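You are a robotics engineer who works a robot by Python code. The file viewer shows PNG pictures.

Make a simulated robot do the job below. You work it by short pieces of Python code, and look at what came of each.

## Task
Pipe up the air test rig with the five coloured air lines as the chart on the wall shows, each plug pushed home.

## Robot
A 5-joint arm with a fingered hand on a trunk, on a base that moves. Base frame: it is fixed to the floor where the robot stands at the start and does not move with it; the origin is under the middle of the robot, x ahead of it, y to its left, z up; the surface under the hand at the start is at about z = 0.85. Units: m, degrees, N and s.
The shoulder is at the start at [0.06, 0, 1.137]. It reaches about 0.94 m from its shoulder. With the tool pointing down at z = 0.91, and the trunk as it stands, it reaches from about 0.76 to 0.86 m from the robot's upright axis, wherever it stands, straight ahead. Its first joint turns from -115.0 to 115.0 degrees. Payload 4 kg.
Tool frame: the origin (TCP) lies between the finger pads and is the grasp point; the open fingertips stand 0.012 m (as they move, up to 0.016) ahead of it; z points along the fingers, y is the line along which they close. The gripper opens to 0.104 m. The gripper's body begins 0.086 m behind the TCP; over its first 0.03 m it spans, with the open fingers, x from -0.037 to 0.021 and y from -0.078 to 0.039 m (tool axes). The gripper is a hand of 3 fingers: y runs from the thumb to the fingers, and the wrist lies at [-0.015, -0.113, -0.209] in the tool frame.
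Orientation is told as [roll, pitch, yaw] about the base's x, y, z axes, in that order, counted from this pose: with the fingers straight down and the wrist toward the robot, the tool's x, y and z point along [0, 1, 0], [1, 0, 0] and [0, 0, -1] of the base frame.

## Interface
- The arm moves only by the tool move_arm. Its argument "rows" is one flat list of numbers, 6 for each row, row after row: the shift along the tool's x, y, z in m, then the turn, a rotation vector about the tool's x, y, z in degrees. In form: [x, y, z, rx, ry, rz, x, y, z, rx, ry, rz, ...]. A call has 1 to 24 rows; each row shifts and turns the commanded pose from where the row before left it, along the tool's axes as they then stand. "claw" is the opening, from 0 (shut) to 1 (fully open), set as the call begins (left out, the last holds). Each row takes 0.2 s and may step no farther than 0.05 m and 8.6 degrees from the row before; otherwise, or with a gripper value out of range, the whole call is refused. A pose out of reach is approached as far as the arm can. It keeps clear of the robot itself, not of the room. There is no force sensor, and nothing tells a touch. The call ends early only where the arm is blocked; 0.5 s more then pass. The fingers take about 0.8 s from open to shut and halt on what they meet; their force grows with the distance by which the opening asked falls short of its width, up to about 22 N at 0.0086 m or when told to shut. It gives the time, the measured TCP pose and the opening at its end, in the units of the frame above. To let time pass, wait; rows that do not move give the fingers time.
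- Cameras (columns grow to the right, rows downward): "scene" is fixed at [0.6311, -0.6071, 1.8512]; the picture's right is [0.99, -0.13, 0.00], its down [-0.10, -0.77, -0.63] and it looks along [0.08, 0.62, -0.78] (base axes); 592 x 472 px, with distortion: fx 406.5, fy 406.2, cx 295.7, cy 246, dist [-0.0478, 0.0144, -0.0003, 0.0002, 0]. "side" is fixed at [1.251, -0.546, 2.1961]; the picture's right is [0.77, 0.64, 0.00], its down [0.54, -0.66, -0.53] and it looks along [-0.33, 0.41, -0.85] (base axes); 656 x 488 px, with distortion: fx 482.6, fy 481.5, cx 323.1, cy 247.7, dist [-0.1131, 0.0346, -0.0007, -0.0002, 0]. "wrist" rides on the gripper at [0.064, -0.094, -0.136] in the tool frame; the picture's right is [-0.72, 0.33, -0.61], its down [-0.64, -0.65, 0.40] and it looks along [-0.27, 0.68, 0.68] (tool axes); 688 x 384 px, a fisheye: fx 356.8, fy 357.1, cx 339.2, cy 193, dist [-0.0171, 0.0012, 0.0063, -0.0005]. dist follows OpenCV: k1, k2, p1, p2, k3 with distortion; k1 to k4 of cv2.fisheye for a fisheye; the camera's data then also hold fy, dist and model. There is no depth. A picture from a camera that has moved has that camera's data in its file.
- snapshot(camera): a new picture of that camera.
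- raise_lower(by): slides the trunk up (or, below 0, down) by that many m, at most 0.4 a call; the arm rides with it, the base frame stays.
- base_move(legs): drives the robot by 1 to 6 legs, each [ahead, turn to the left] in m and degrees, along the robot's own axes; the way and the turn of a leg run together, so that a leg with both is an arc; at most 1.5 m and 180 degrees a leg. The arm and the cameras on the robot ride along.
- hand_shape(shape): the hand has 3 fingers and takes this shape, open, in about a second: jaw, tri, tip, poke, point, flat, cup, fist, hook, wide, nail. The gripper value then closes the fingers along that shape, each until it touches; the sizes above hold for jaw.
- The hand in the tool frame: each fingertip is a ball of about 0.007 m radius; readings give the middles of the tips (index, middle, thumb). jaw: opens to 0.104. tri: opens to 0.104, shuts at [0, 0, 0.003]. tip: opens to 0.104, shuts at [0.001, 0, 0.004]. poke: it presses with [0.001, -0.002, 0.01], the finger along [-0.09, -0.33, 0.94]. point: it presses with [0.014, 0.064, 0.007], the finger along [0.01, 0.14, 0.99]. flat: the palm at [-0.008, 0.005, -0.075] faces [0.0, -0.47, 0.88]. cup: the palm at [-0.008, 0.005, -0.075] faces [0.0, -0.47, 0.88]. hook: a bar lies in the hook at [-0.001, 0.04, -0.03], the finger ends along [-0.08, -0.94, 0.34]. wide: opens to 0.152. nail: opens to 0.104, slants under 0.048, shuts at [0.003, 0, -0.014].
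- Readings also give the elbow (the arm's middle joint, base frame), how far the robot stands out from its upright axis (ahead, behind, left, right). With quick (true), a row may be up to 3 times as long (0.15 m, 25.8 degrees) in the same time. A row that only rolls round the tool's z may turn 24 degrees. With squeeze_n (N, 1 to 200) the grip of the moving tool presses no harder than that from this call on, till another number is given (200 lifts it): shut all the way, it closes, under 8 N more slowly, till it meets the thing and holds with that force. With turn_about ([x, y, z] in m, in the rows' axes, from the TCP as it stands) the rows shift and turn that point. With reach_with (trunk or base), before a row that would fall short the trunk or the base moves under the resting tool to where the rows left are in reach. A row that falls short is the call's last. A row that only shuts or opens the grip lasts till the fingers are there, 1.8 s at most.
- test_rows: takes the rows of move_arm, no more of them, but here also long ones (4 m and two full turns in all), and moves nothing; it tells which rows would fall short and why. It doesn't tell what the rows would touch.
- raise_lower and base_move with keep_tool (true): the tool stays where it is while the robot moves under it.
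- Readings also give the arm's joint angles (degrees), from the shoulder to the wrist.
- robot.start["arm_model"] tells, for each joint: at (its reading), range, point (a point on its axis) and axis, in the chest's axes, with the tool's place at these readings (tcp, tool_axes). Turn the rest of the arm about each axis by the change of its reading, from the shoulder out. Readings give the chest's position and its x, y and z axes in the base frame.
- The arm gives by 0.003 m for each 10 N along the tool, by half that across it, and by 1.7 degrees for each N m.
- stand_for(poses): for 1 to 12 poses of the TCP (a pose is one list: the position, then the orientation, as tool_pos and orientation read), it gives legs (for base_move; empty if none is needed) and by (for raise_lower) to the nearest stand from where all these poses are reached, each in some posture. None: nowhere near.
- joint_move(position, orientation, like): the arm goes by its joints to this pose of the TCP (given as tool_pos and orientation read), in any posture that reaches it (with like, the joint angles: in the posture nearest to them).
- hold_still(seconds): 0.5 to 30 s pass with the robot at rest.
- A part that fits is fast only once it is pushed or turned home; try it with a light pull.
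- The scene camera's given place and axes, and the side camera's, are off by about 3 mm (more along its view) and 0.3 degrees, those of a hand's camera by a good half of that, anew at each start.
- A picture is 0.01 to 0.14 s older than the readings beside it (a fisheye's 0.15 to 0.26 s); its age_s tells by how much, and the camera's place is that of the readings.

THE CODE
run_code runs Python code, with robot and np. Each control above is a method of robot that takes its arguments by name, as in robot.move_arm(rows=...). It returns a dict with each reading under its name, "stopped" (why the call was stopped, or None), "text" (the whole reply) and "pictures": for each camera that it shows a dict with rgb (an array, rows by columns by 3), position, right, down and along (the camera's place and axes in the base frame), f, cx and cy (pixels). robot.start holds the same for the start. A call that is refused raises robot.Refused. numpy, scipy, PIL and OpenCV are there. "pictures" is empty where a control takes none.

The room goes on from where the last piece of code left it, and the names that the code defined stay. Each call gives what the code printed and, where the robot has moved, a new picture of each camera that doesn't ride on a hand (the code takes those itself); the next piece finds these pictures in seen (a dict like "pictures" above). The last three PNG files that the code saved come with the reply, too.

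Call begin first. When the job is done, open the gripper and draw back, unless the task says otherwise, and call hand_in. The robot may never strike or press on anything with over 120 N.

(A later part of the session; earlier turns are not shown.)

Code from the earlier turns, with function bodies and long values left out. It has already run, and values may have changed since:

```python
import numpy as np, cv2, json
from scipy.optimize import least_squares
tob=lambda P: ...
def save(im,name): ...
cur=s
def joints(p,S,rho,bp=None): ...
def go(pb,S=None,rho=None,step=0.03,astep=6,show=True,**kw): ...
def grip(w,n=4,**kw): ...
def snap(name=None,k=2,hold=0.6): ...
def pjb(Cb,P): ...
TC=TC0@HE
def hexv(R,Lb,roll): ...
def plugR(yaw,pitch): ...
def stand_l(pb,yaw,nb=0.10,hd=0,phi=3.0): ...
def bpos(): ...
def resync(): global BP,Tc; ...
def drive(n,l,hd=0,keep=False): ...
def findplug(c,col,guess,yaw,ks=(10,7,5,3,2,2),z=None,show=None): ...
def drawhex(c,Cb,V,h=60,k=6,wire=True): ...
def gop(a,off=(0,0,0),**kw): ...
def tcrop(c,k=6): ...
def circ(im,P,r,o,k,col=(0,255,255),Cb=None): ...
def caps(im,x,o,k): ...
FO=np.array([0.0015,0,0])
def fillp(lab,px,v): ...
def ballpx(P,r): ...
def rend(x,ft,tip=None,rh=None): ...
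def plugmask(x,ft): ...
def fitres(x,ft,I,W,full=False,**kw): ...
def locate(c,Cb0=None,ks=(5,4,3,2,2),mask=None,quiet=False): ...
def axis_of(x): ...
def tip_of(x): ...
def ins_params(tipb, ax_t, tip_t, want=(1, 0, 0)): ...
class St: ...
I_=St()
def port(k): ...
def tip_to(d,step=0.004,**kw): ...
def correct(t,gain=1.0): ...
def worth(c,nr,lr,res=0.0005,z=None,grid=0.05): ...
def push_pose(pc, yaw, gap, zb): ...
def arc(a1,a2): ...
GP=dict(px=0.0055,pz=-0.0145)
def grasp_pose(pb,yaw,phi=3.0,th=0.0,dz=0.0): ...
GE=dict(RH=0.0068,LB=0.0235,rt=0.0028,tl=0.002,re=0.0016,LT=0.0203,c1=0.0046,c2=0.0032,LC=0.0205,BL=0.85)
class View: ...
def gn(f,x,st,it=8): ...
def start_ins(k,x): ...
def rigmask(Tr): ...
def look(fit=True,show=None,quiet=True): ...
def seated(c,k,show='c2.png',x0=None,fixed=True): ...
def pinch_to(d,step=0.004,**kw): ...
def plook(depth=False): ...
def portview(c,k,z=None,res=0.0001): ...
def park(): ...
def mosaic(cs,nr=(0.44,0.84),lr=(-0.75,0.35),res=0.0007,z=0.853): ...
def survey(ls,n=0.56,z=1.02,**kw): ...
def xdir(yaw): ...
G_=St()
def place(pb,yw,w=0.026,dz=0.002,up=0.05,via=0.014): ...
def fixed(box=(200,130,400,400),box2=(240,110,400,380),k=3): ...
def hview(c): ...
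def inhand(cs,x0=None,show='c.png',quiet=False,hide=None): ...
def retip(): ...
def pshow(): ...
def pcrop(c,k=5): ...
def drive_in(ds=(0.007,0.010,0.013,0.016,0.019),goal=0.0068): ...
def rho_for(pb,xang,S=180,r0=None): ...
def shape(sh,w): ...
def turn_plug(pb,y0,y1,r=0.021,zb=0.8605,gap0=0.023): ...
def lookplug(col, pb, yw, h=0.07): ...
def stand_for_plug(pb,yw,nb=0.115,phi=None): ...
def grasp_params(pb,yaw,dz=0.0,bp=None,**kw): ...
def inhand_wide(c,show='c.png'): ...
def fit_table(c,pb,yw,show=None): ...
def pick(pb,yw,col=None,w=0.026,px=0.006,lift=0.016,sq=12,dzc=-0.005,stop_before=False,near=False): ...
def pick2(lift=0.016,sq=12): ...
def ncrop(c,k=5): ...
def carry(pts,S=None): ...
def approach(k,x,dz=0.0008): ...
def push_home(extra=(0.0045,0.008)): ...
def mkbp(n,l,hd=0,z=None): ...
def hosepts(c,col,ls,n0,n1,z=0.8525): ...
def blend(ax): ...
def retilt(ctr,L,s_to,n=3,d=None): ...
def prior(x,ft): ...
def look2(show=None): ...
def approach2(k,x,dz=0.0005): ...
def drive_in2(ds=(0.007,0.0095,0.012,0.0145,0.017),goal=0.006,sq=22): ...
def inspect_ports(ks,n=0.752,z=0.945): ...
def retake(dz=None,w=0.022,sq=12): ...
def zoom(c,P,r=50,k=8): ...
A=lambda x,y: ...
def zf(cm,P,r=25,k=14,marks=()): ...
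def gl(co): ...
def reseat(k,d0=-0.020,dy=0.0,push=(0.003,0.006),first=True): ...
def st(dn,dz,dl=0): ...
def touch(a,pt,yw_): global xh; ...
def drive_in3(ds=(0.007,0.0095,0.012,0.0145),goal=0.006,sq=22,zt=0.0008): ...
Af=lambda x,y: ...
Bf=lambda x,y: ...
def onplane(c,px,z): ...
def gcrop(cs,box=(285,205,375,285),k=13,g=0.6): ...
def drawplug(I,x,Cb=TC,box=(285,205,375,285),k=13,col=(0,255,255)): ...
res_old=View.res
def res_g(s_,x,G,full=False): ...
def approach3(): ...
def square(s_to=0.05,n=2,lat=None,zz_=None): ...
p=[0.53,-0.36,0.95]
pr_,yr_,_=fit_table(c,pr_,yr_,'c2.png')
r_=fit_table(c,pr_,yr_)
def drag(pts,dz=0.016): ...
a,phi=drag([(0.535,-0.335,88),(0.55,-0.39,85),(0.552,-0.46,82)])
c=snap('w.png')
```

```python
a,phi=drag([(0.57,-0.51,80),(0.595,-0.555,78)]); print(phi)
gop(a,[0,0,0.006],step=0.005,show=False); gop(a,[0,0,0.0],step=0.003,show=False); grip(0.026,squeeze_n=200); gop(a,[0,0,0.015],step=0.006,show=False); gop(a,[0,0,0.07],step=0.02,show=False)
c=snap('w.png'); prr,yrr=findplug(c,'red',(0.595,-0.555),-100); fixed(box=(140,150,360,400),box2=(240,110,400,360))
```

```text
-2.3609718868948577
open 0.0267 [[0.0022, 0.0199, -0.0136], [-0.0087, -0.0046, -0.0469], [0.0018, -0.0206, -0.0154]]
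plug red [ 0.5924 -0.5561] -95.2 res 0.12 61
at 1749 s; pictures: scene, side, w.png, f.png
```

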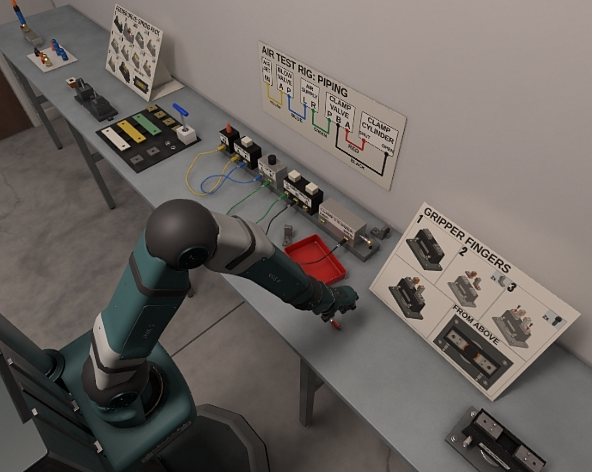

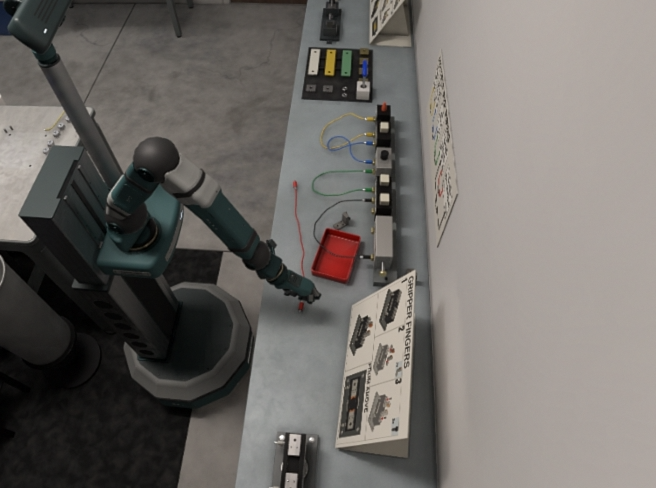

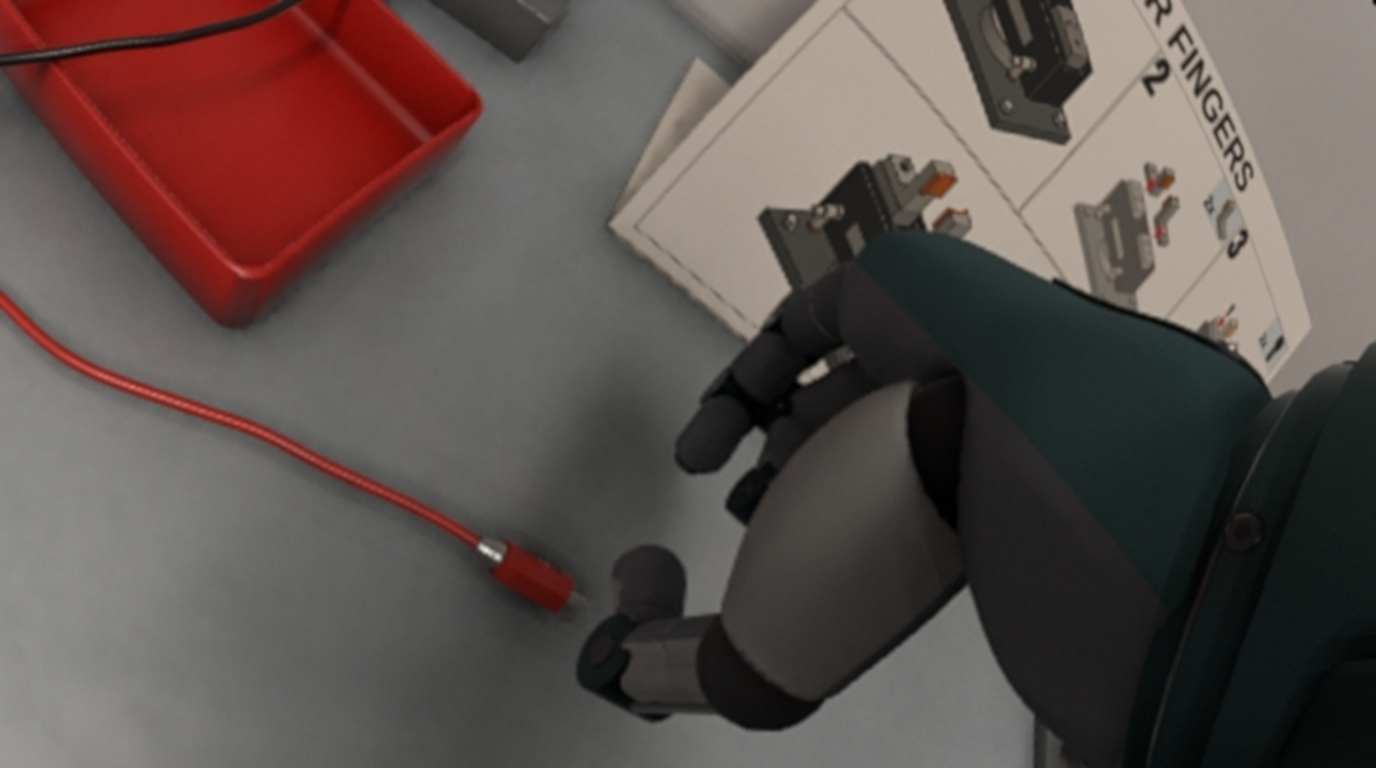

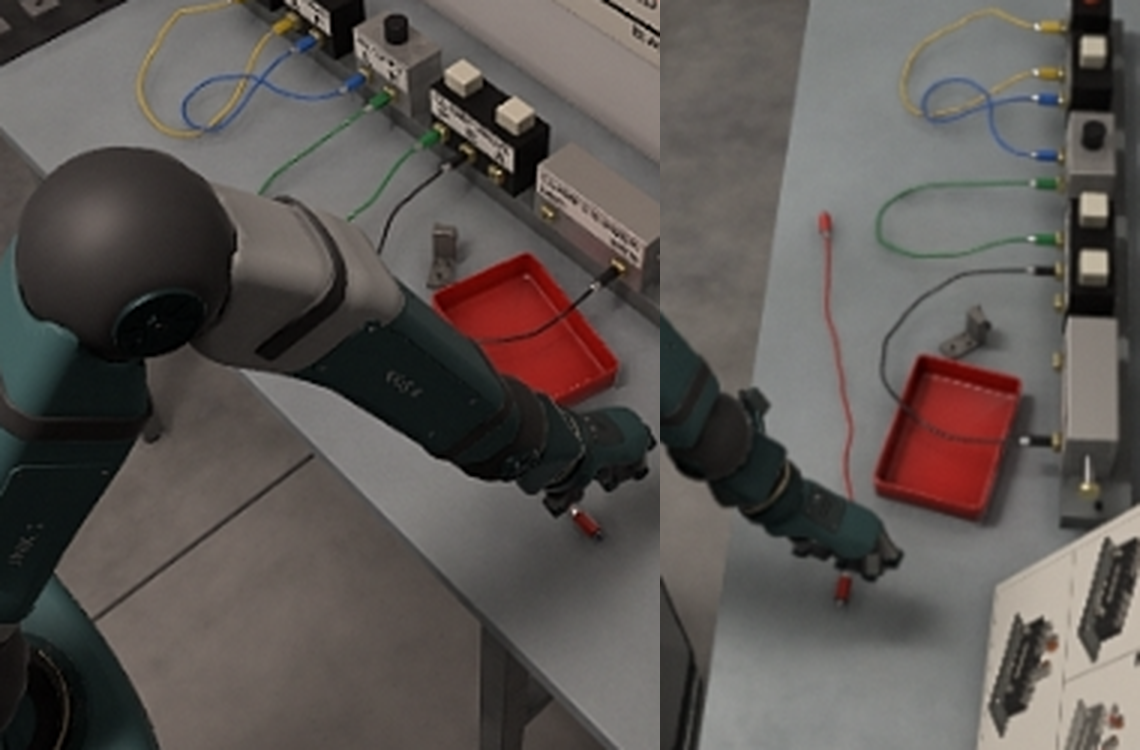

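```python
go([0.56,-0.5,1.02],170,rho_for([0.56,-0.5,1.02],60,170),show=False)
cs=survey([-0.28,-0.10],n=0.52,z=1.02,lr=(-0.65,0.1),res=0.0005); c=cs[-1]
pb,yw=findplug(c,'red',(0.53,-0.08),98,show='c.png'); GP['px']=0.0065
for nb in (0.07,0.08,0.09):
    for ph in (4,7,10):
        lb=stand_for_plug(pb,yw,nb,ph); bp=mkbp(nb,lb,0) if True else None
        print(nb,ph,lb)
```

```text
plug red [ 0.5258 -0.0849] 101.2 res 0.24 48
0.07 4 -0.2277142600036901
0.07 7 -0.26032821659750066
0.07 10 -0.29359741537671336
0.08 4 -0.22475233249979665
0.08 7 -0.25660988748576996
0.08 10 -0.2891060148336384
0.09 4 -0.2217904049959032
0.09 7 -0.25289155837403926
0.09 10 -0.2846146142905634
at 1759 s; pictures: scene, side, m.png, c.png
```

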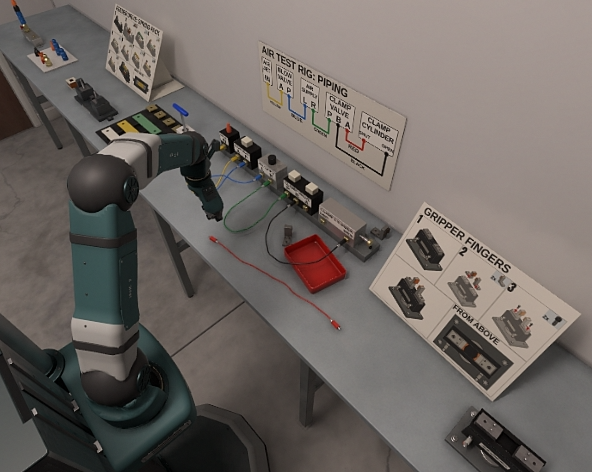

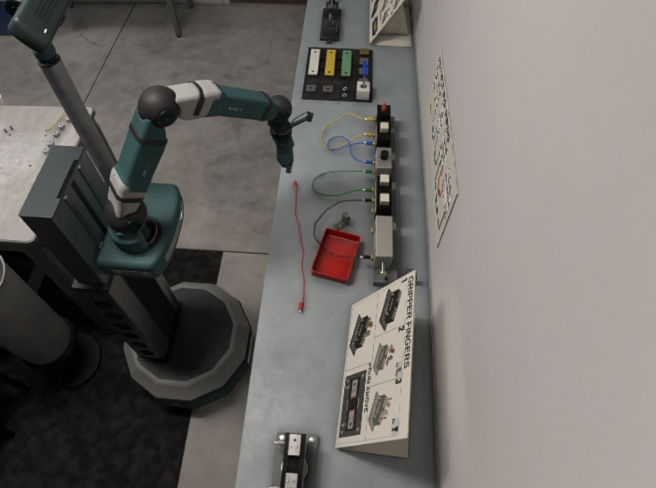

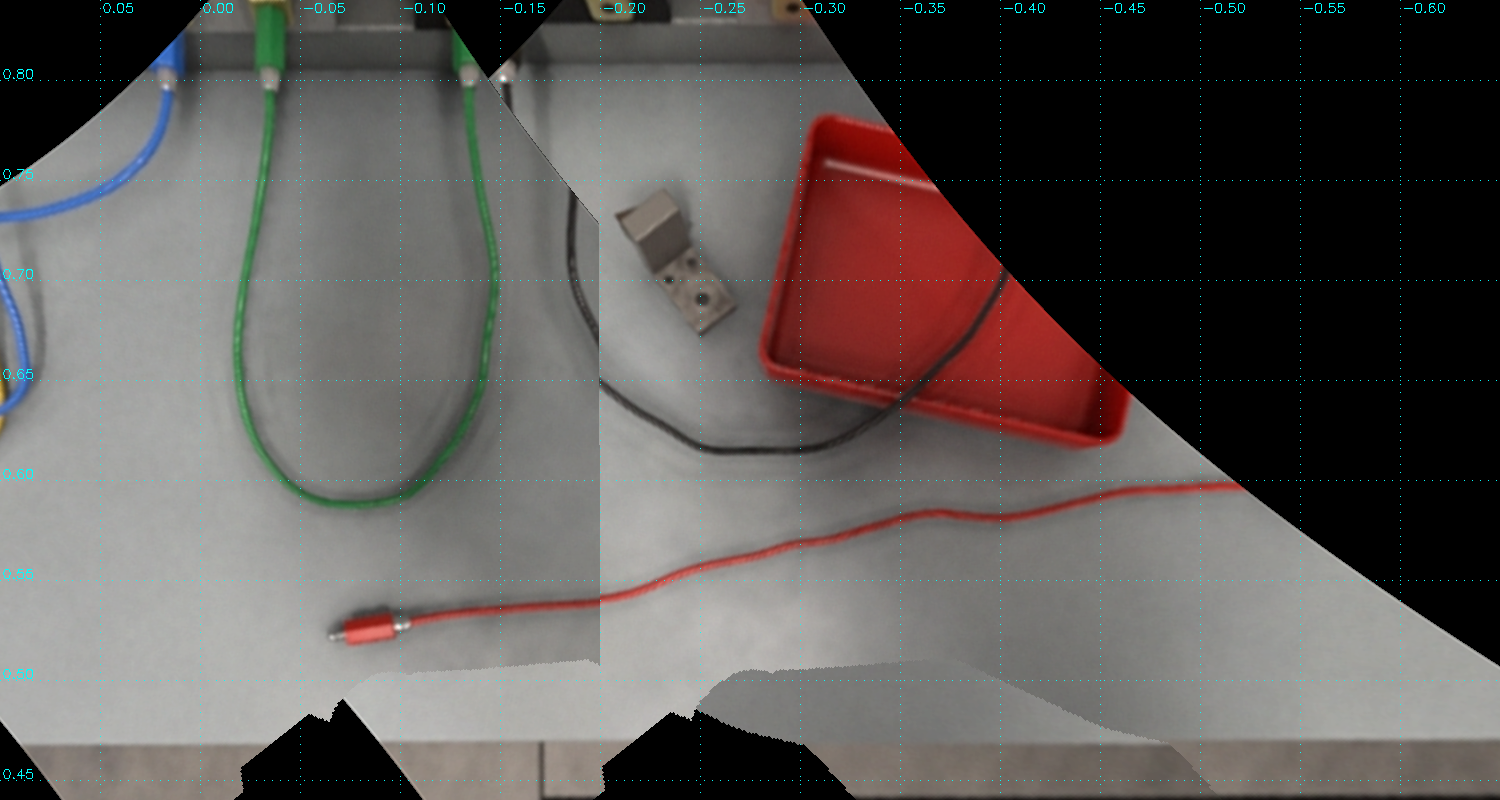

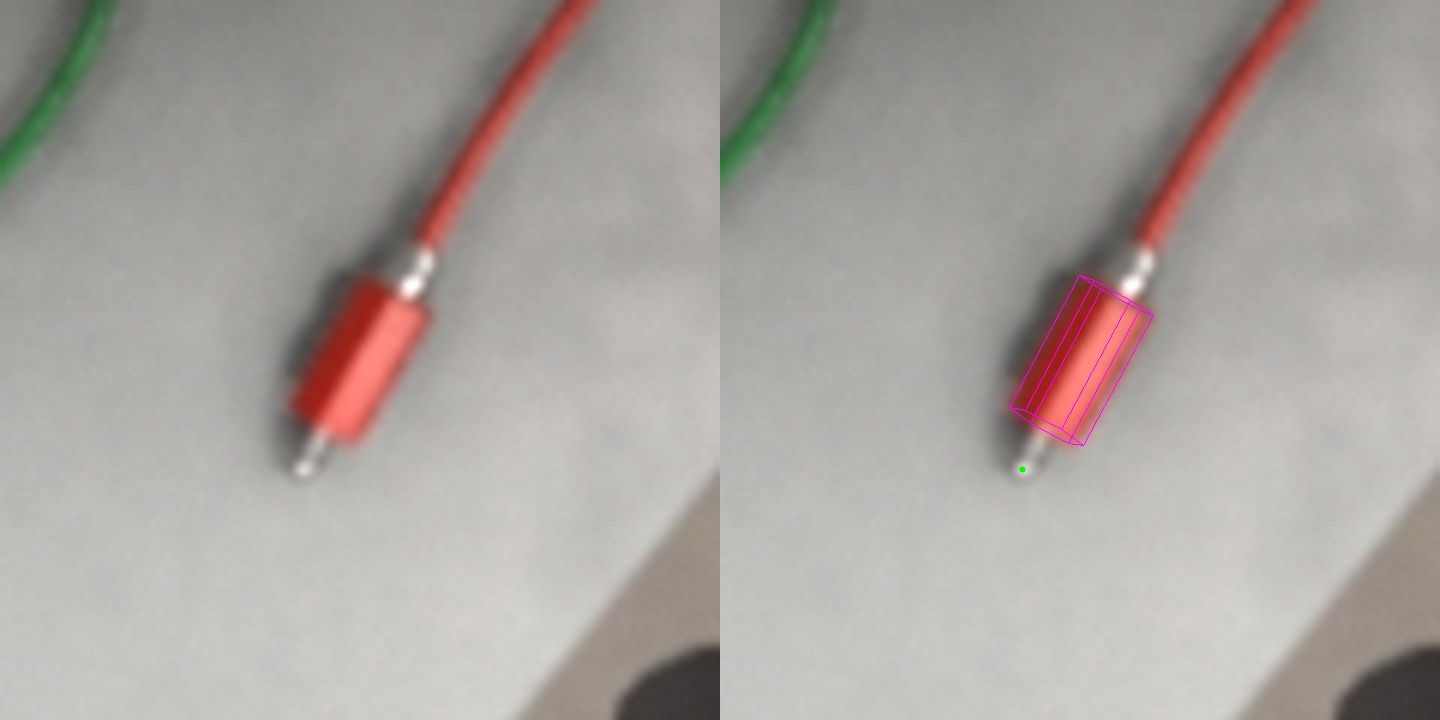

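```python
bp=mkbp(0.085,-0.25); 
park(); drive(0.085,-0.25)
a,phi=grasp_params(pb,yw); print(phi,joints(*a))
if joints(*a)[0][2]<146.5:
    pick(pb,yw,'red',w=0.026,px=0.0065,stop_before=True,dzc=-0.0045); save(ncrop(G_.pics[0]),'c.png'); print(G_.pb,G_.yw)
```

```text
t 1774.9 tcp(b) [ 0.5935 -0.2533  1.1197] ori [-0.1, 22.1, 33.6] q [  1.4   8.2 105.7  50.9   0.2] open 0.0267 base(b) [ 0.074  -0.2592] 0.0 chz 1.138  
7.034711432525402 (array([-20.4413,  34.9403, 137.4567, -29.9657,  11.5876]), np.float64(0.321196553733762))
phi 7.0 joints [-20.  35. 137. -30.  12.]
plug red [ 0.5277 -0.0858] 97.2 res 0.4 87
phi 7.9
near fit [ 0.7 -0.2] 0.7 off [-1.   1.1  0.1]
[ 0.5273 -0.0856] 99.86089747099616
at 1782 s; pictures: scene, side, c2.png, c.png
```

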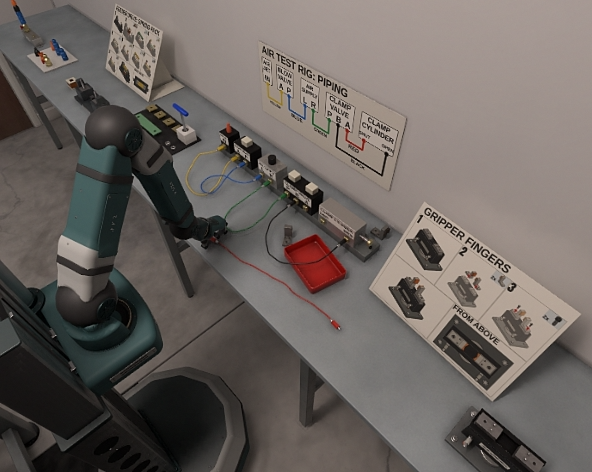

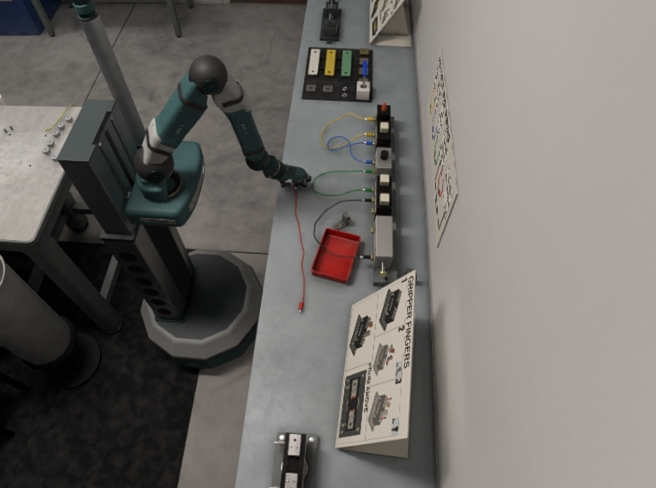

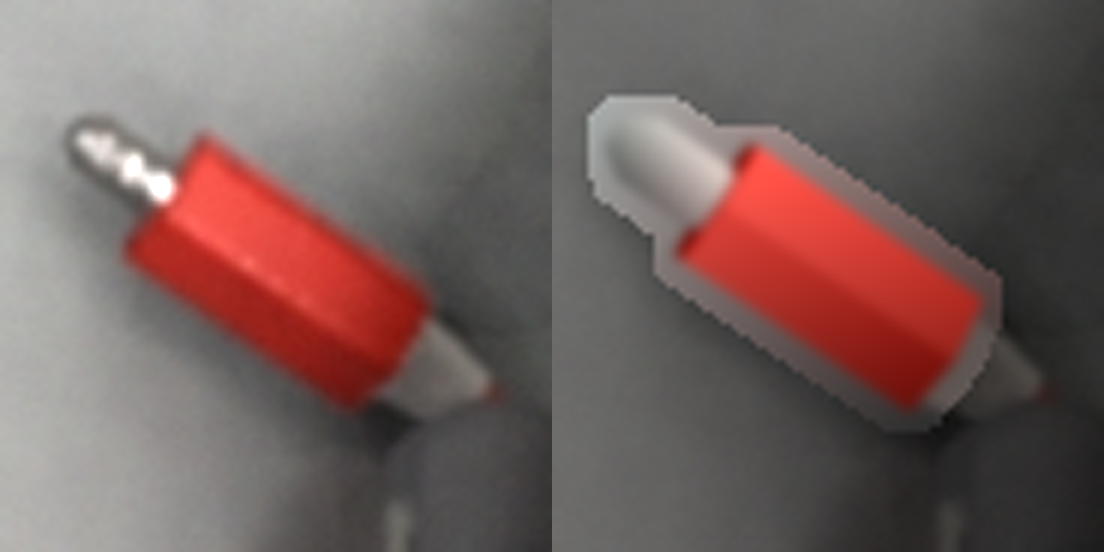

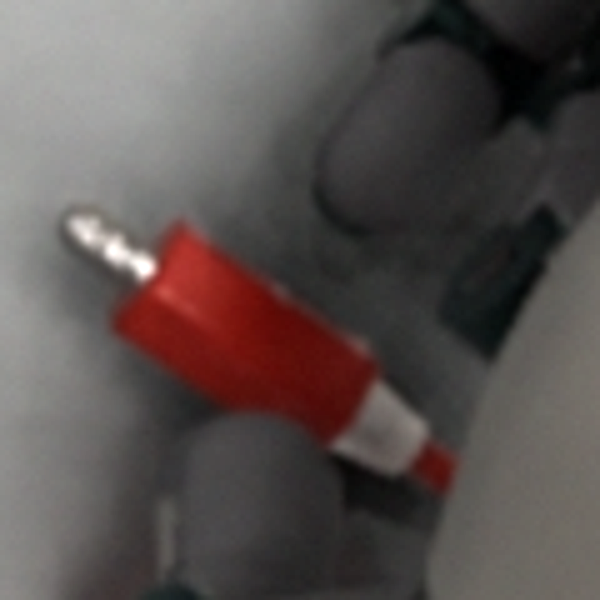

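```python
G_.off[:2]-=xdir(G_.yw)[:2]*0.0008
pick2(0.02,8); c=G_.pics[-1]; xh=inhand(c,np.array([0.0065,-0.002,-0.011,0,-0.12,0.05]),show='c2.png')
```

```text
ball z [0.8568 0.859 ]
plug in tool [  6.7   0.2 -11.6]
open 0.0105 [[0.0031, 0.0099, -0.0156], [-0.0084, -0.0027, -0.0521], [0.0033, -0.0138, -0.0159]]
open 0.0098 [[0.0037, 0.0113, -0.0144], [-0.0085, -0.0041, -0.0543], [0.0018, -0.0135, -0.016]]
in hand c [  5.1  -0.9 -10. ] ang [  0.1 -11.5   9.6] tip [24.9 -0.9 -5.9] cost [4.89] prior [-0.1  1.4  0.6 -1.2]
at 1788 s; pictures: scene, side, c.png, c2.png
```

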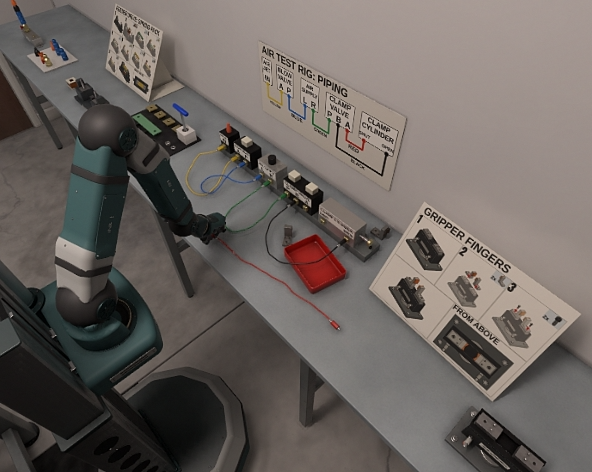

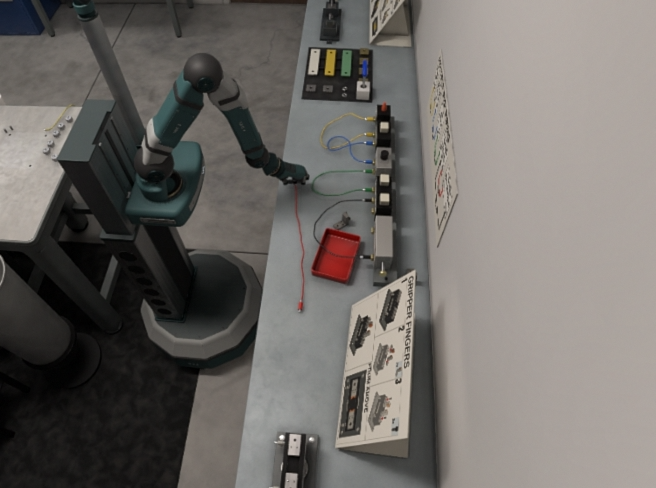

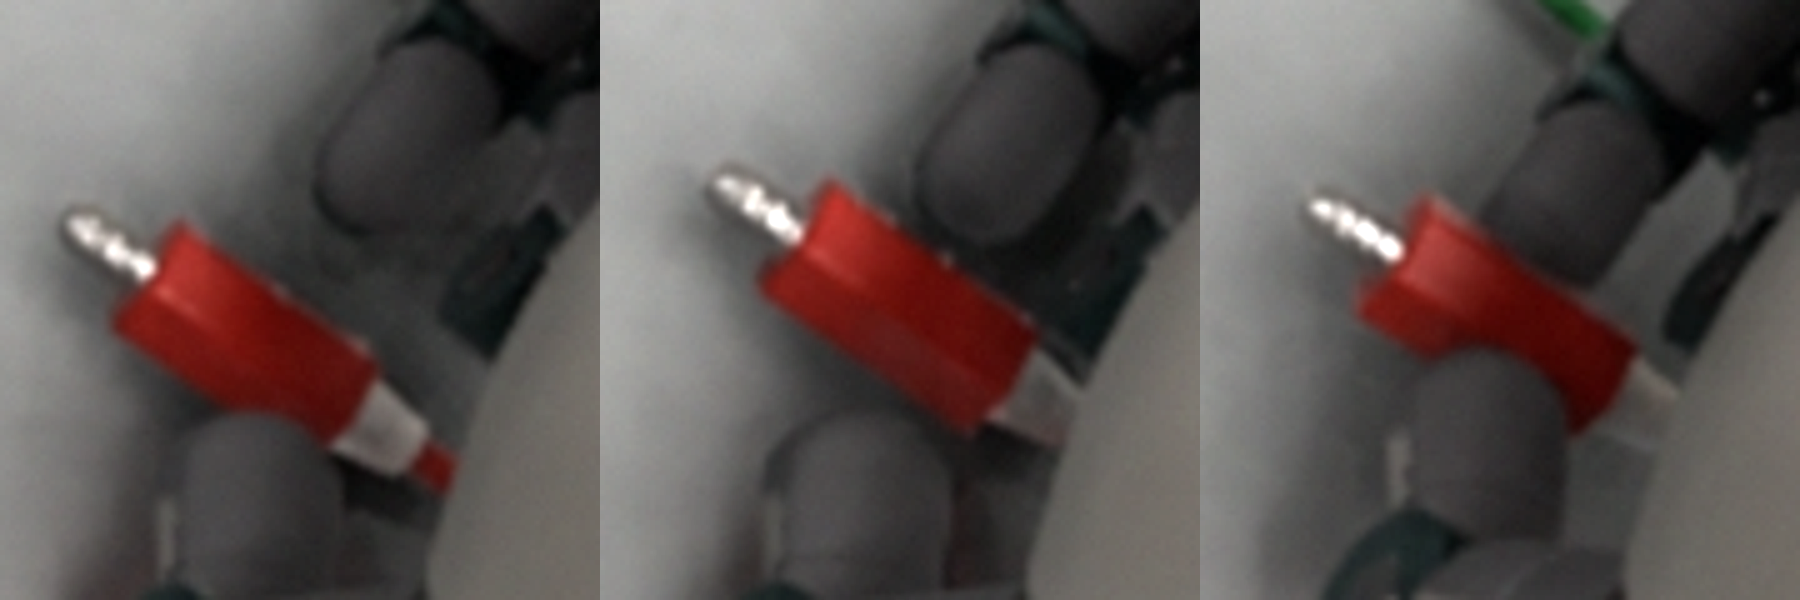

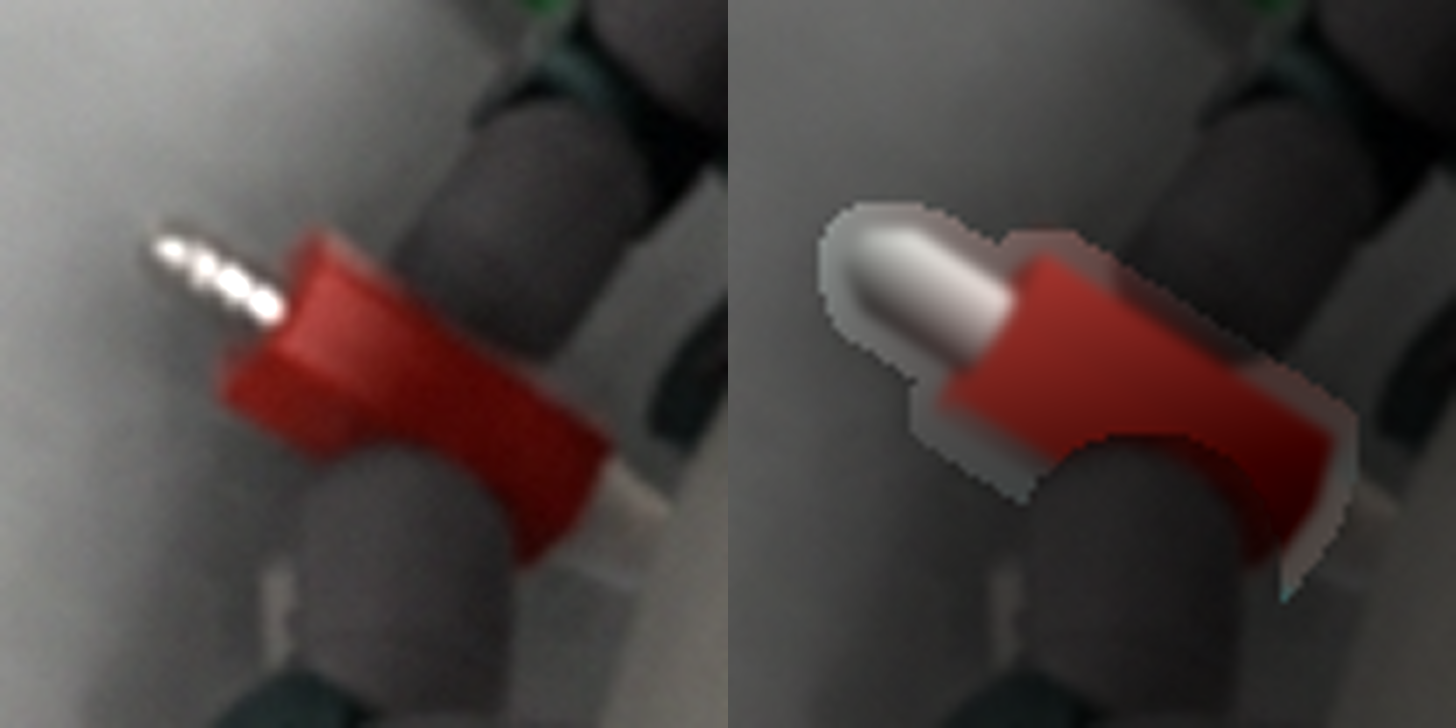

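```python
carry([([0.535,-0.09,0.90],97,155),([0.56,-0.10,0.935],80,170),([0.62,-0.135,0.955],50,175)])
c=snap(); x1=inhand(c,xh,show=None); View.res=res_g; xh=inhand(c,xh,show='c2.png'); print(cur['opening'],cur['fingertips'])
carry([([0.68,-0.185,0.955],20,174)]); c=snap('w.png'); xh=inhand(c,xh,show=None)
fixed(box=(200,150,420,400),box2=(240,130,400,380))
```

```text
in hand c [  6.1  -1.4 -11.5] ang [ 0.4 -4.9 -1.2] tip [26.3 -1.3 -9.8] cost [4.38] prior [ 0.4  0.2  0.7 -0.6]
in hand c [  5.4  -1.7 -10.4] ang [ 0.2 -8.6 10.8] tip [25.4 -1.7 -7.4] cost [1.79] prior [-0.2  0.9  0.6 -0.9]
0.0098 [[0.0039, 0.0098, -0.014], [-0.0085, -0.0041, -0.0543], [0.0018, -0.0135, -0.016]]
in hand c [  7.  -2. -12.] ang [-2.1 -4.1 -2.1] tip [ 27.1  -2.8 -10.6] cost [1.84] prior [-0.6 -0.1 -0.4 -0.5]
at 1798 s; pictures: scene, side, c2.png, w.png, f.png
```

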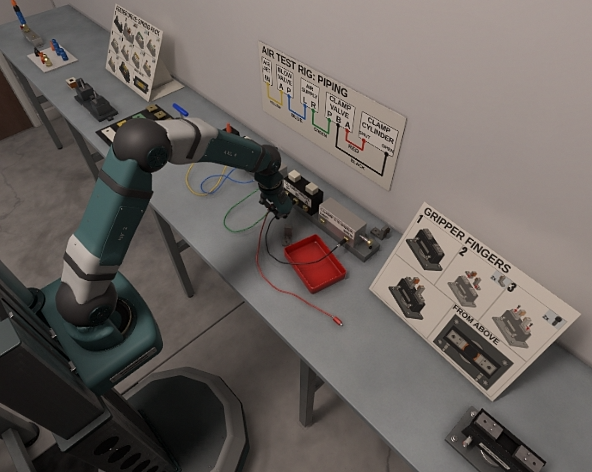

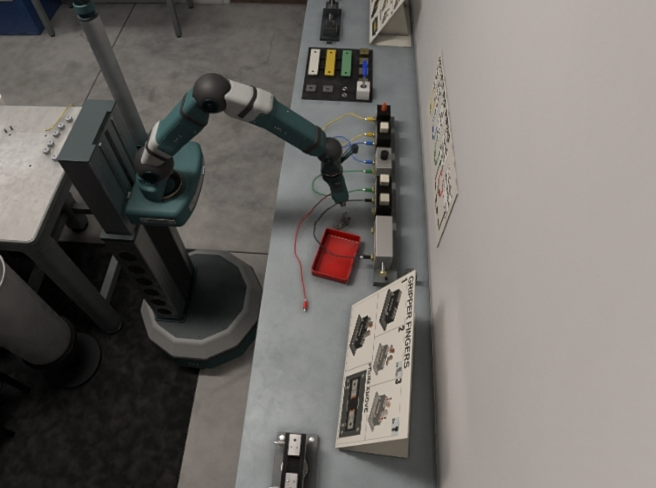

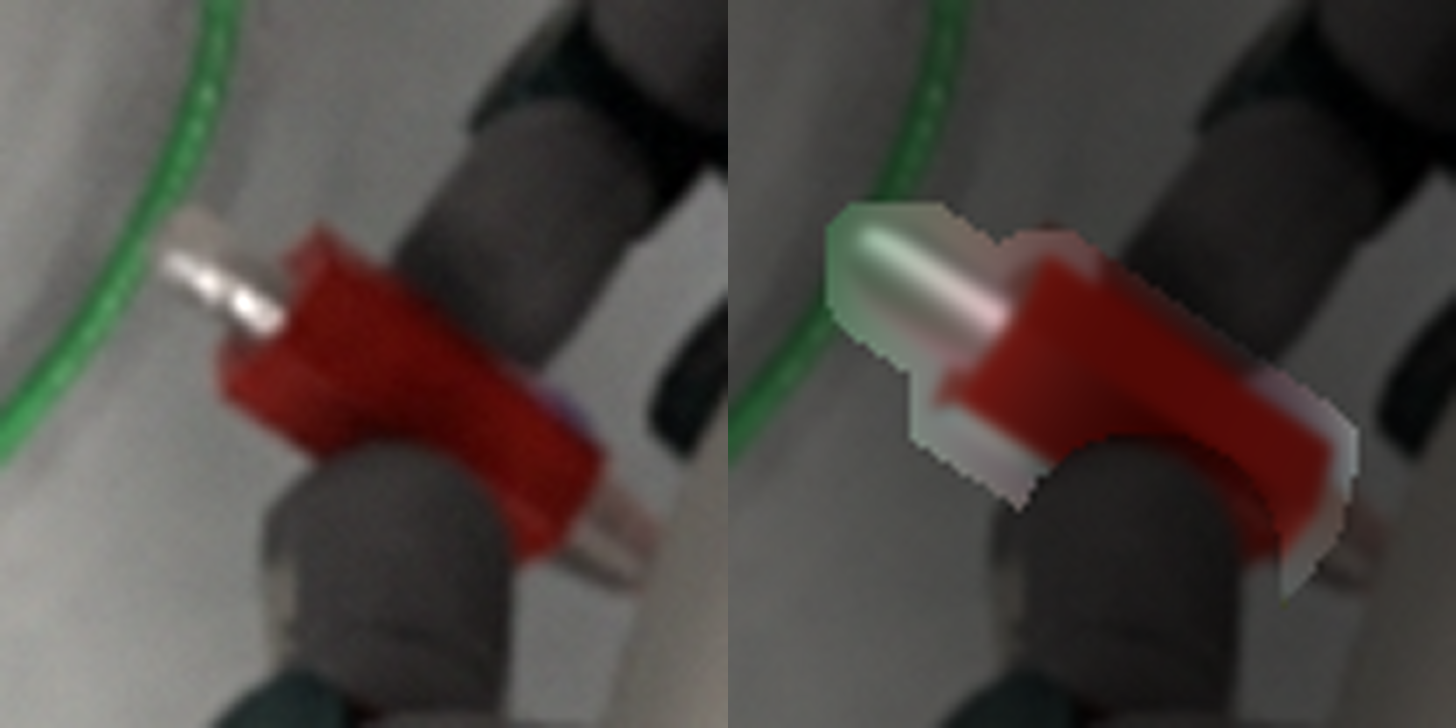

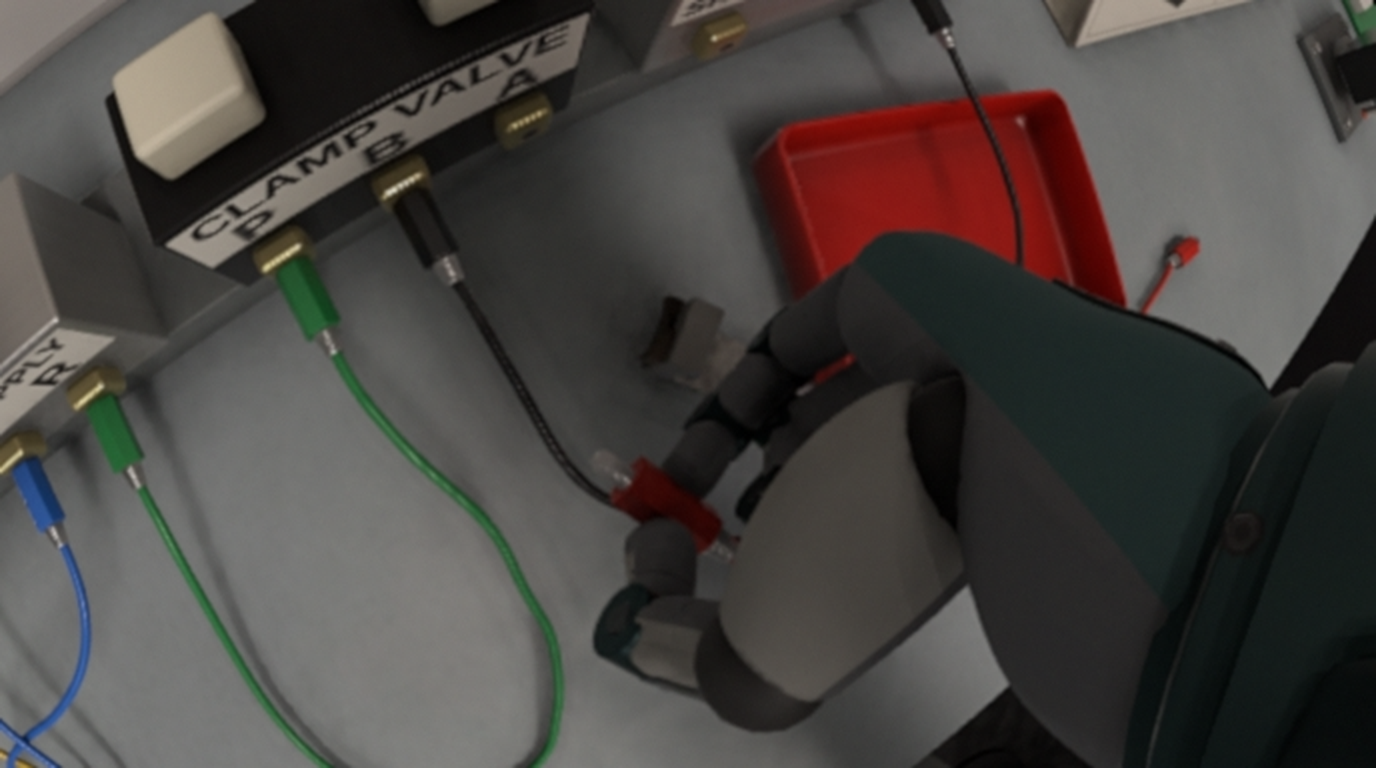

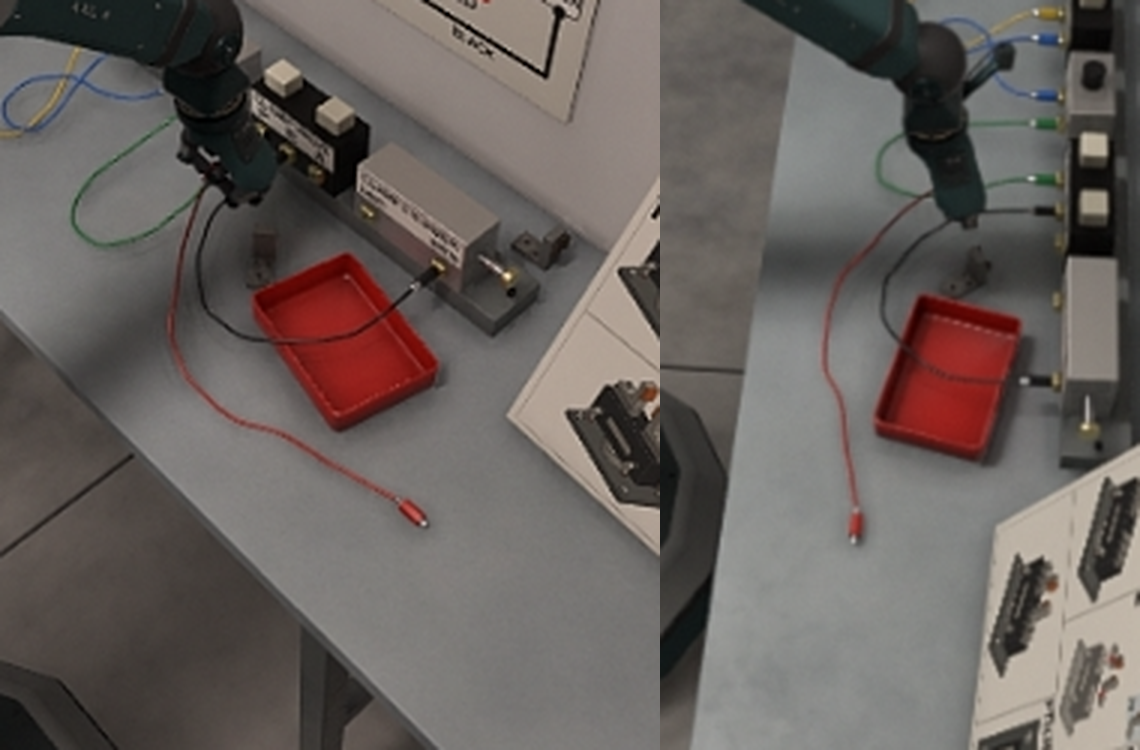

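```python
start_ins('cA',xh); I_.dz=0.001; I_.off[2]=0.001
a=ins_params(port('cA')+[0.016,0,0],I_.ax,I_.tip); print('end joints',joints(*a),a[1:])
a=ins_params(port('cA')+[-0.020,0,0.001],I_.ax,I_.tip); print(tob(a[0]),a[1:])
gop(a,[-0.01,0,0.05],step=0.012,astep=4,show=False); gop(a,[0,0,0.03],step=0.012,astep=4,show=False)
cs=[snap(),snap(hold=0)]; out=[]
for rs in (res_old,res_g):
    View.res=rs
    for x0 in ([0.007,-0.002,-0.012,0,-0.08,0.0],[0.0065,-0.002,-0.012,0,-0.08,-0.2]): out.append(inhand(cs,np.array(x0),show=None))
save(drawplug(drawplug(gcrop(cs),out[0]),out[2],col=(255,255,0)),'c.png'); print(cur['fingertips'])
```

```text
end joints (array([-1.1348, 58.4336, 64.1569, 55.3816, 95.339 ]), np.float64(0.6275084800877454)) (np.float64(177.97215291400653), np.float64(95.33896517746747))
[ 0.7513 -0.2125  0.8933] (np.float64(177.97210367068658), np.float64(95.40716862315269))
in hand c [  5.9  -1.5 -10.4] ang [-1.1  0.7 -3.1] tip [ 26.1  -1.8 -10.6] cost [1.98] prior [ 0.5  1.1  0.  -0.1]
in hand c [  6.   -1.3 -10.9] ang [-0.4 -1.2 -9.9] tip [ 26.2  -1.5 -10.5] cost [1.97] prior [ 0.6  0.7  0.3 -0.3]
in hand c [  6.   -1.5 -10.8] ang [-0.  -2.1 -2.4] tip [ 26.2  -1.5 -10. ] cost [1.2] prior [ 0.2  0.8  0.5 -0.3]
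in hand c [  5.9  -1.4 -10.7] ang [-0.3 -2.  -3.1] tip [ 26.1  -1.5 -10. ] cost [1.22] prior [ 0.5  0.8  0.4 -0.3]
[[0.0039, 0.0098, -0.014], [-0.0085, -0.0041, -0.0543], [0.0018, -0.0135, -0.016]]
at 1801 s; pictures: scene, side, c.png
```

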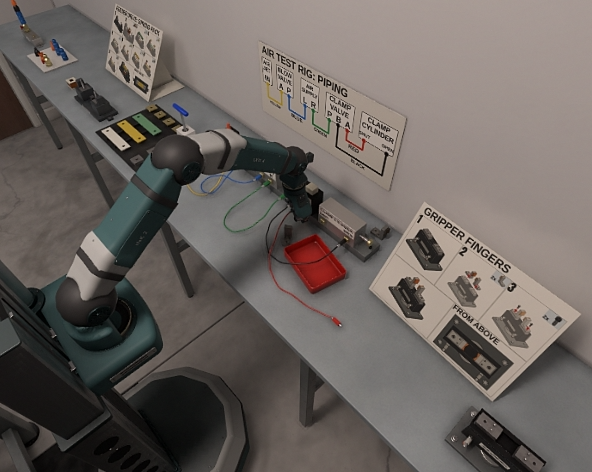

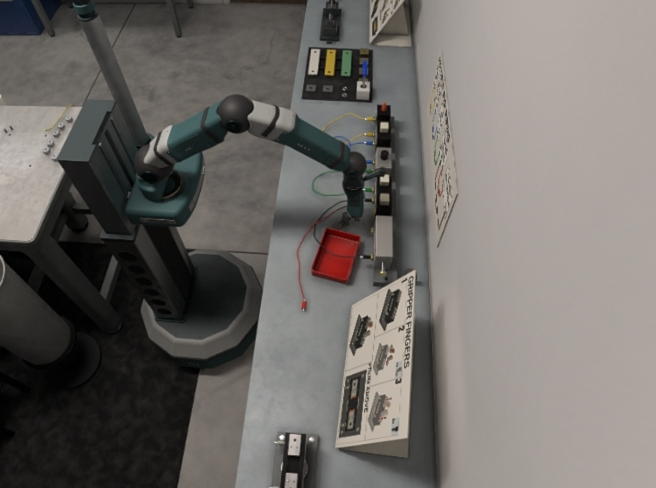

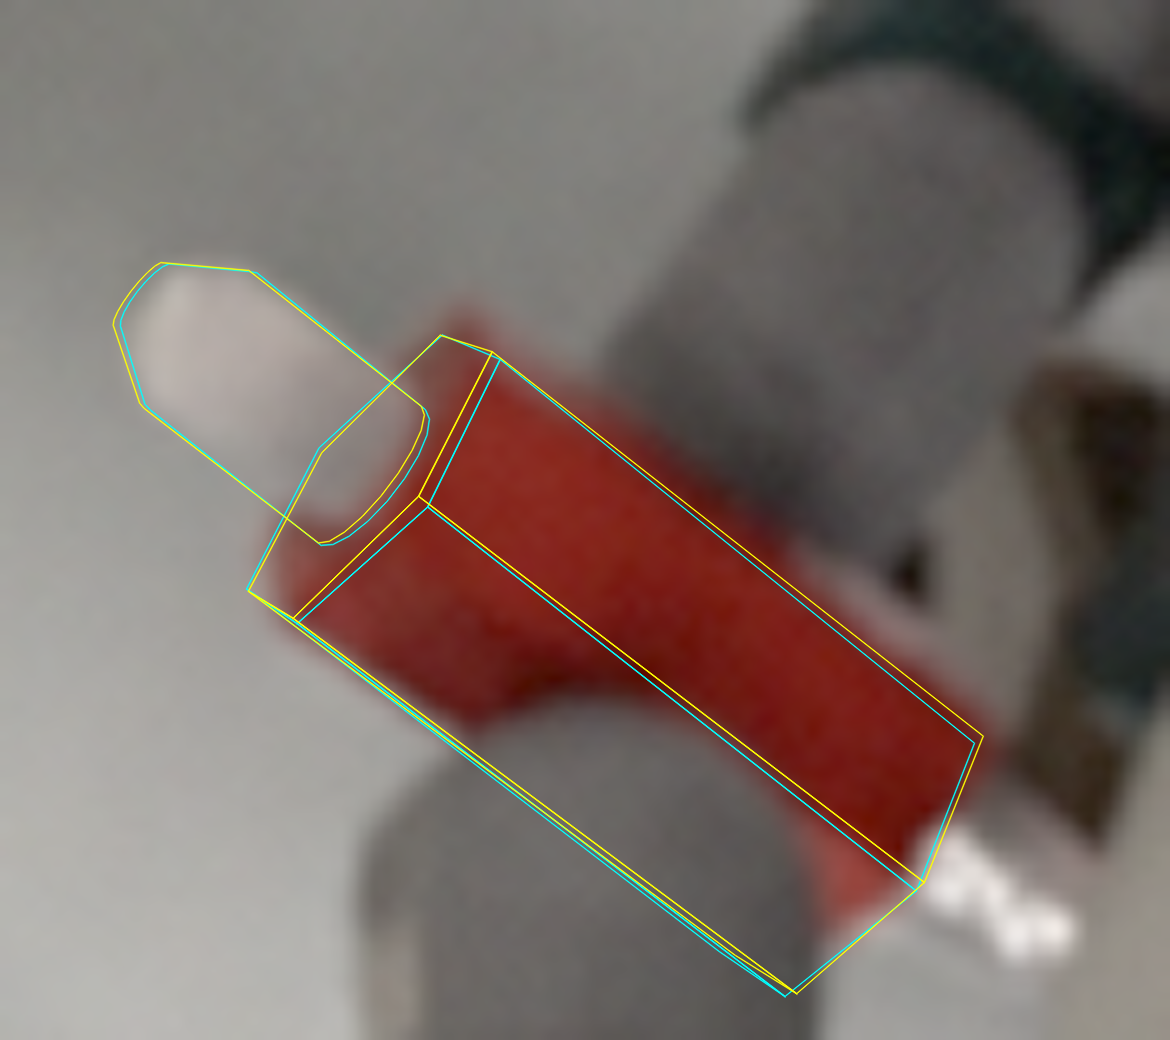

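```python
def lmfit(lm,idx,c,x0,wt=None,tip=None):
    lm=np.array(lm)/13+[285,205]-0.5; ft=c['ft']+FO; best=[]; wt=np.ones(len(lm)) if wt is None else np.array(wt)
    for sgn in (1,-1):
      for ro in np.arange(6)*np.pi/3:
        def f(x):
            V=hexv(GE['RH'],GE['LB'],x[5])@plugR(x[3],x[4]).T+x[:3]; ii=[(sgn*(i%6))%6+6*(i//6) for i in idx]
            r=((pjb(TC,V[ii])-lm)*wt[:,None]).ravel()/0.7
            if tip is not None: r=np.r_[r,(pjb(TC,x[:3]+axis_of(x)*0.0185)-(np.array(tip)/13+[285,205]-0.5))/0.7]
            return np.r_[r,prior(x,ft)]
        so=least_squares(f,np.r_[x0[:5],ro],x_scale=[1e-3]*3+[.05]*3); best.append((so.cost,so.x))
    co,x=min(best,key=lambda a:a[0]); x[5]=(x[5]+np.pi/6)%(np.pi/3)-np.pi/6; print('lm',round(co,1),(x[:3]*1e3).round(1),np.degrees(x[3:]).round(1),(tip_of(x)*1e3).round(1)); return x
xm=lmfit([(462,292),(455,370),(375,530),(270,630),(275,530),(395,355),(985,690),(1003,765),(915,880)],[0,1,2,3,4,5,6,7,8],cs[0],out[2],[1,.4,.4,1,1,.7,.5,1,.5],tip=(215,345))
View.res=res_g; x2=inhand(cs,xm,show='c2.png')
save(drawplug(drawplug(gcrop(cs),xm),x2,col=(255,255,0)),'c.png')
```

```text
lm 9.9 [  6.7  -1.8 -12.8] [ -1.1  -5.2 -28.6] [ 26.8  -2.1 -11. ]
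in hand c [  6.5  -1.2 -12.4] ang [ -2.   -4.3 -19.9] tip [ 26.6  -1.9 -10.9] cost [1.46] prior [ 1.  -0.4 -0.4 -0.5]
at 1801 s; pictures: c2.png, c.png
```

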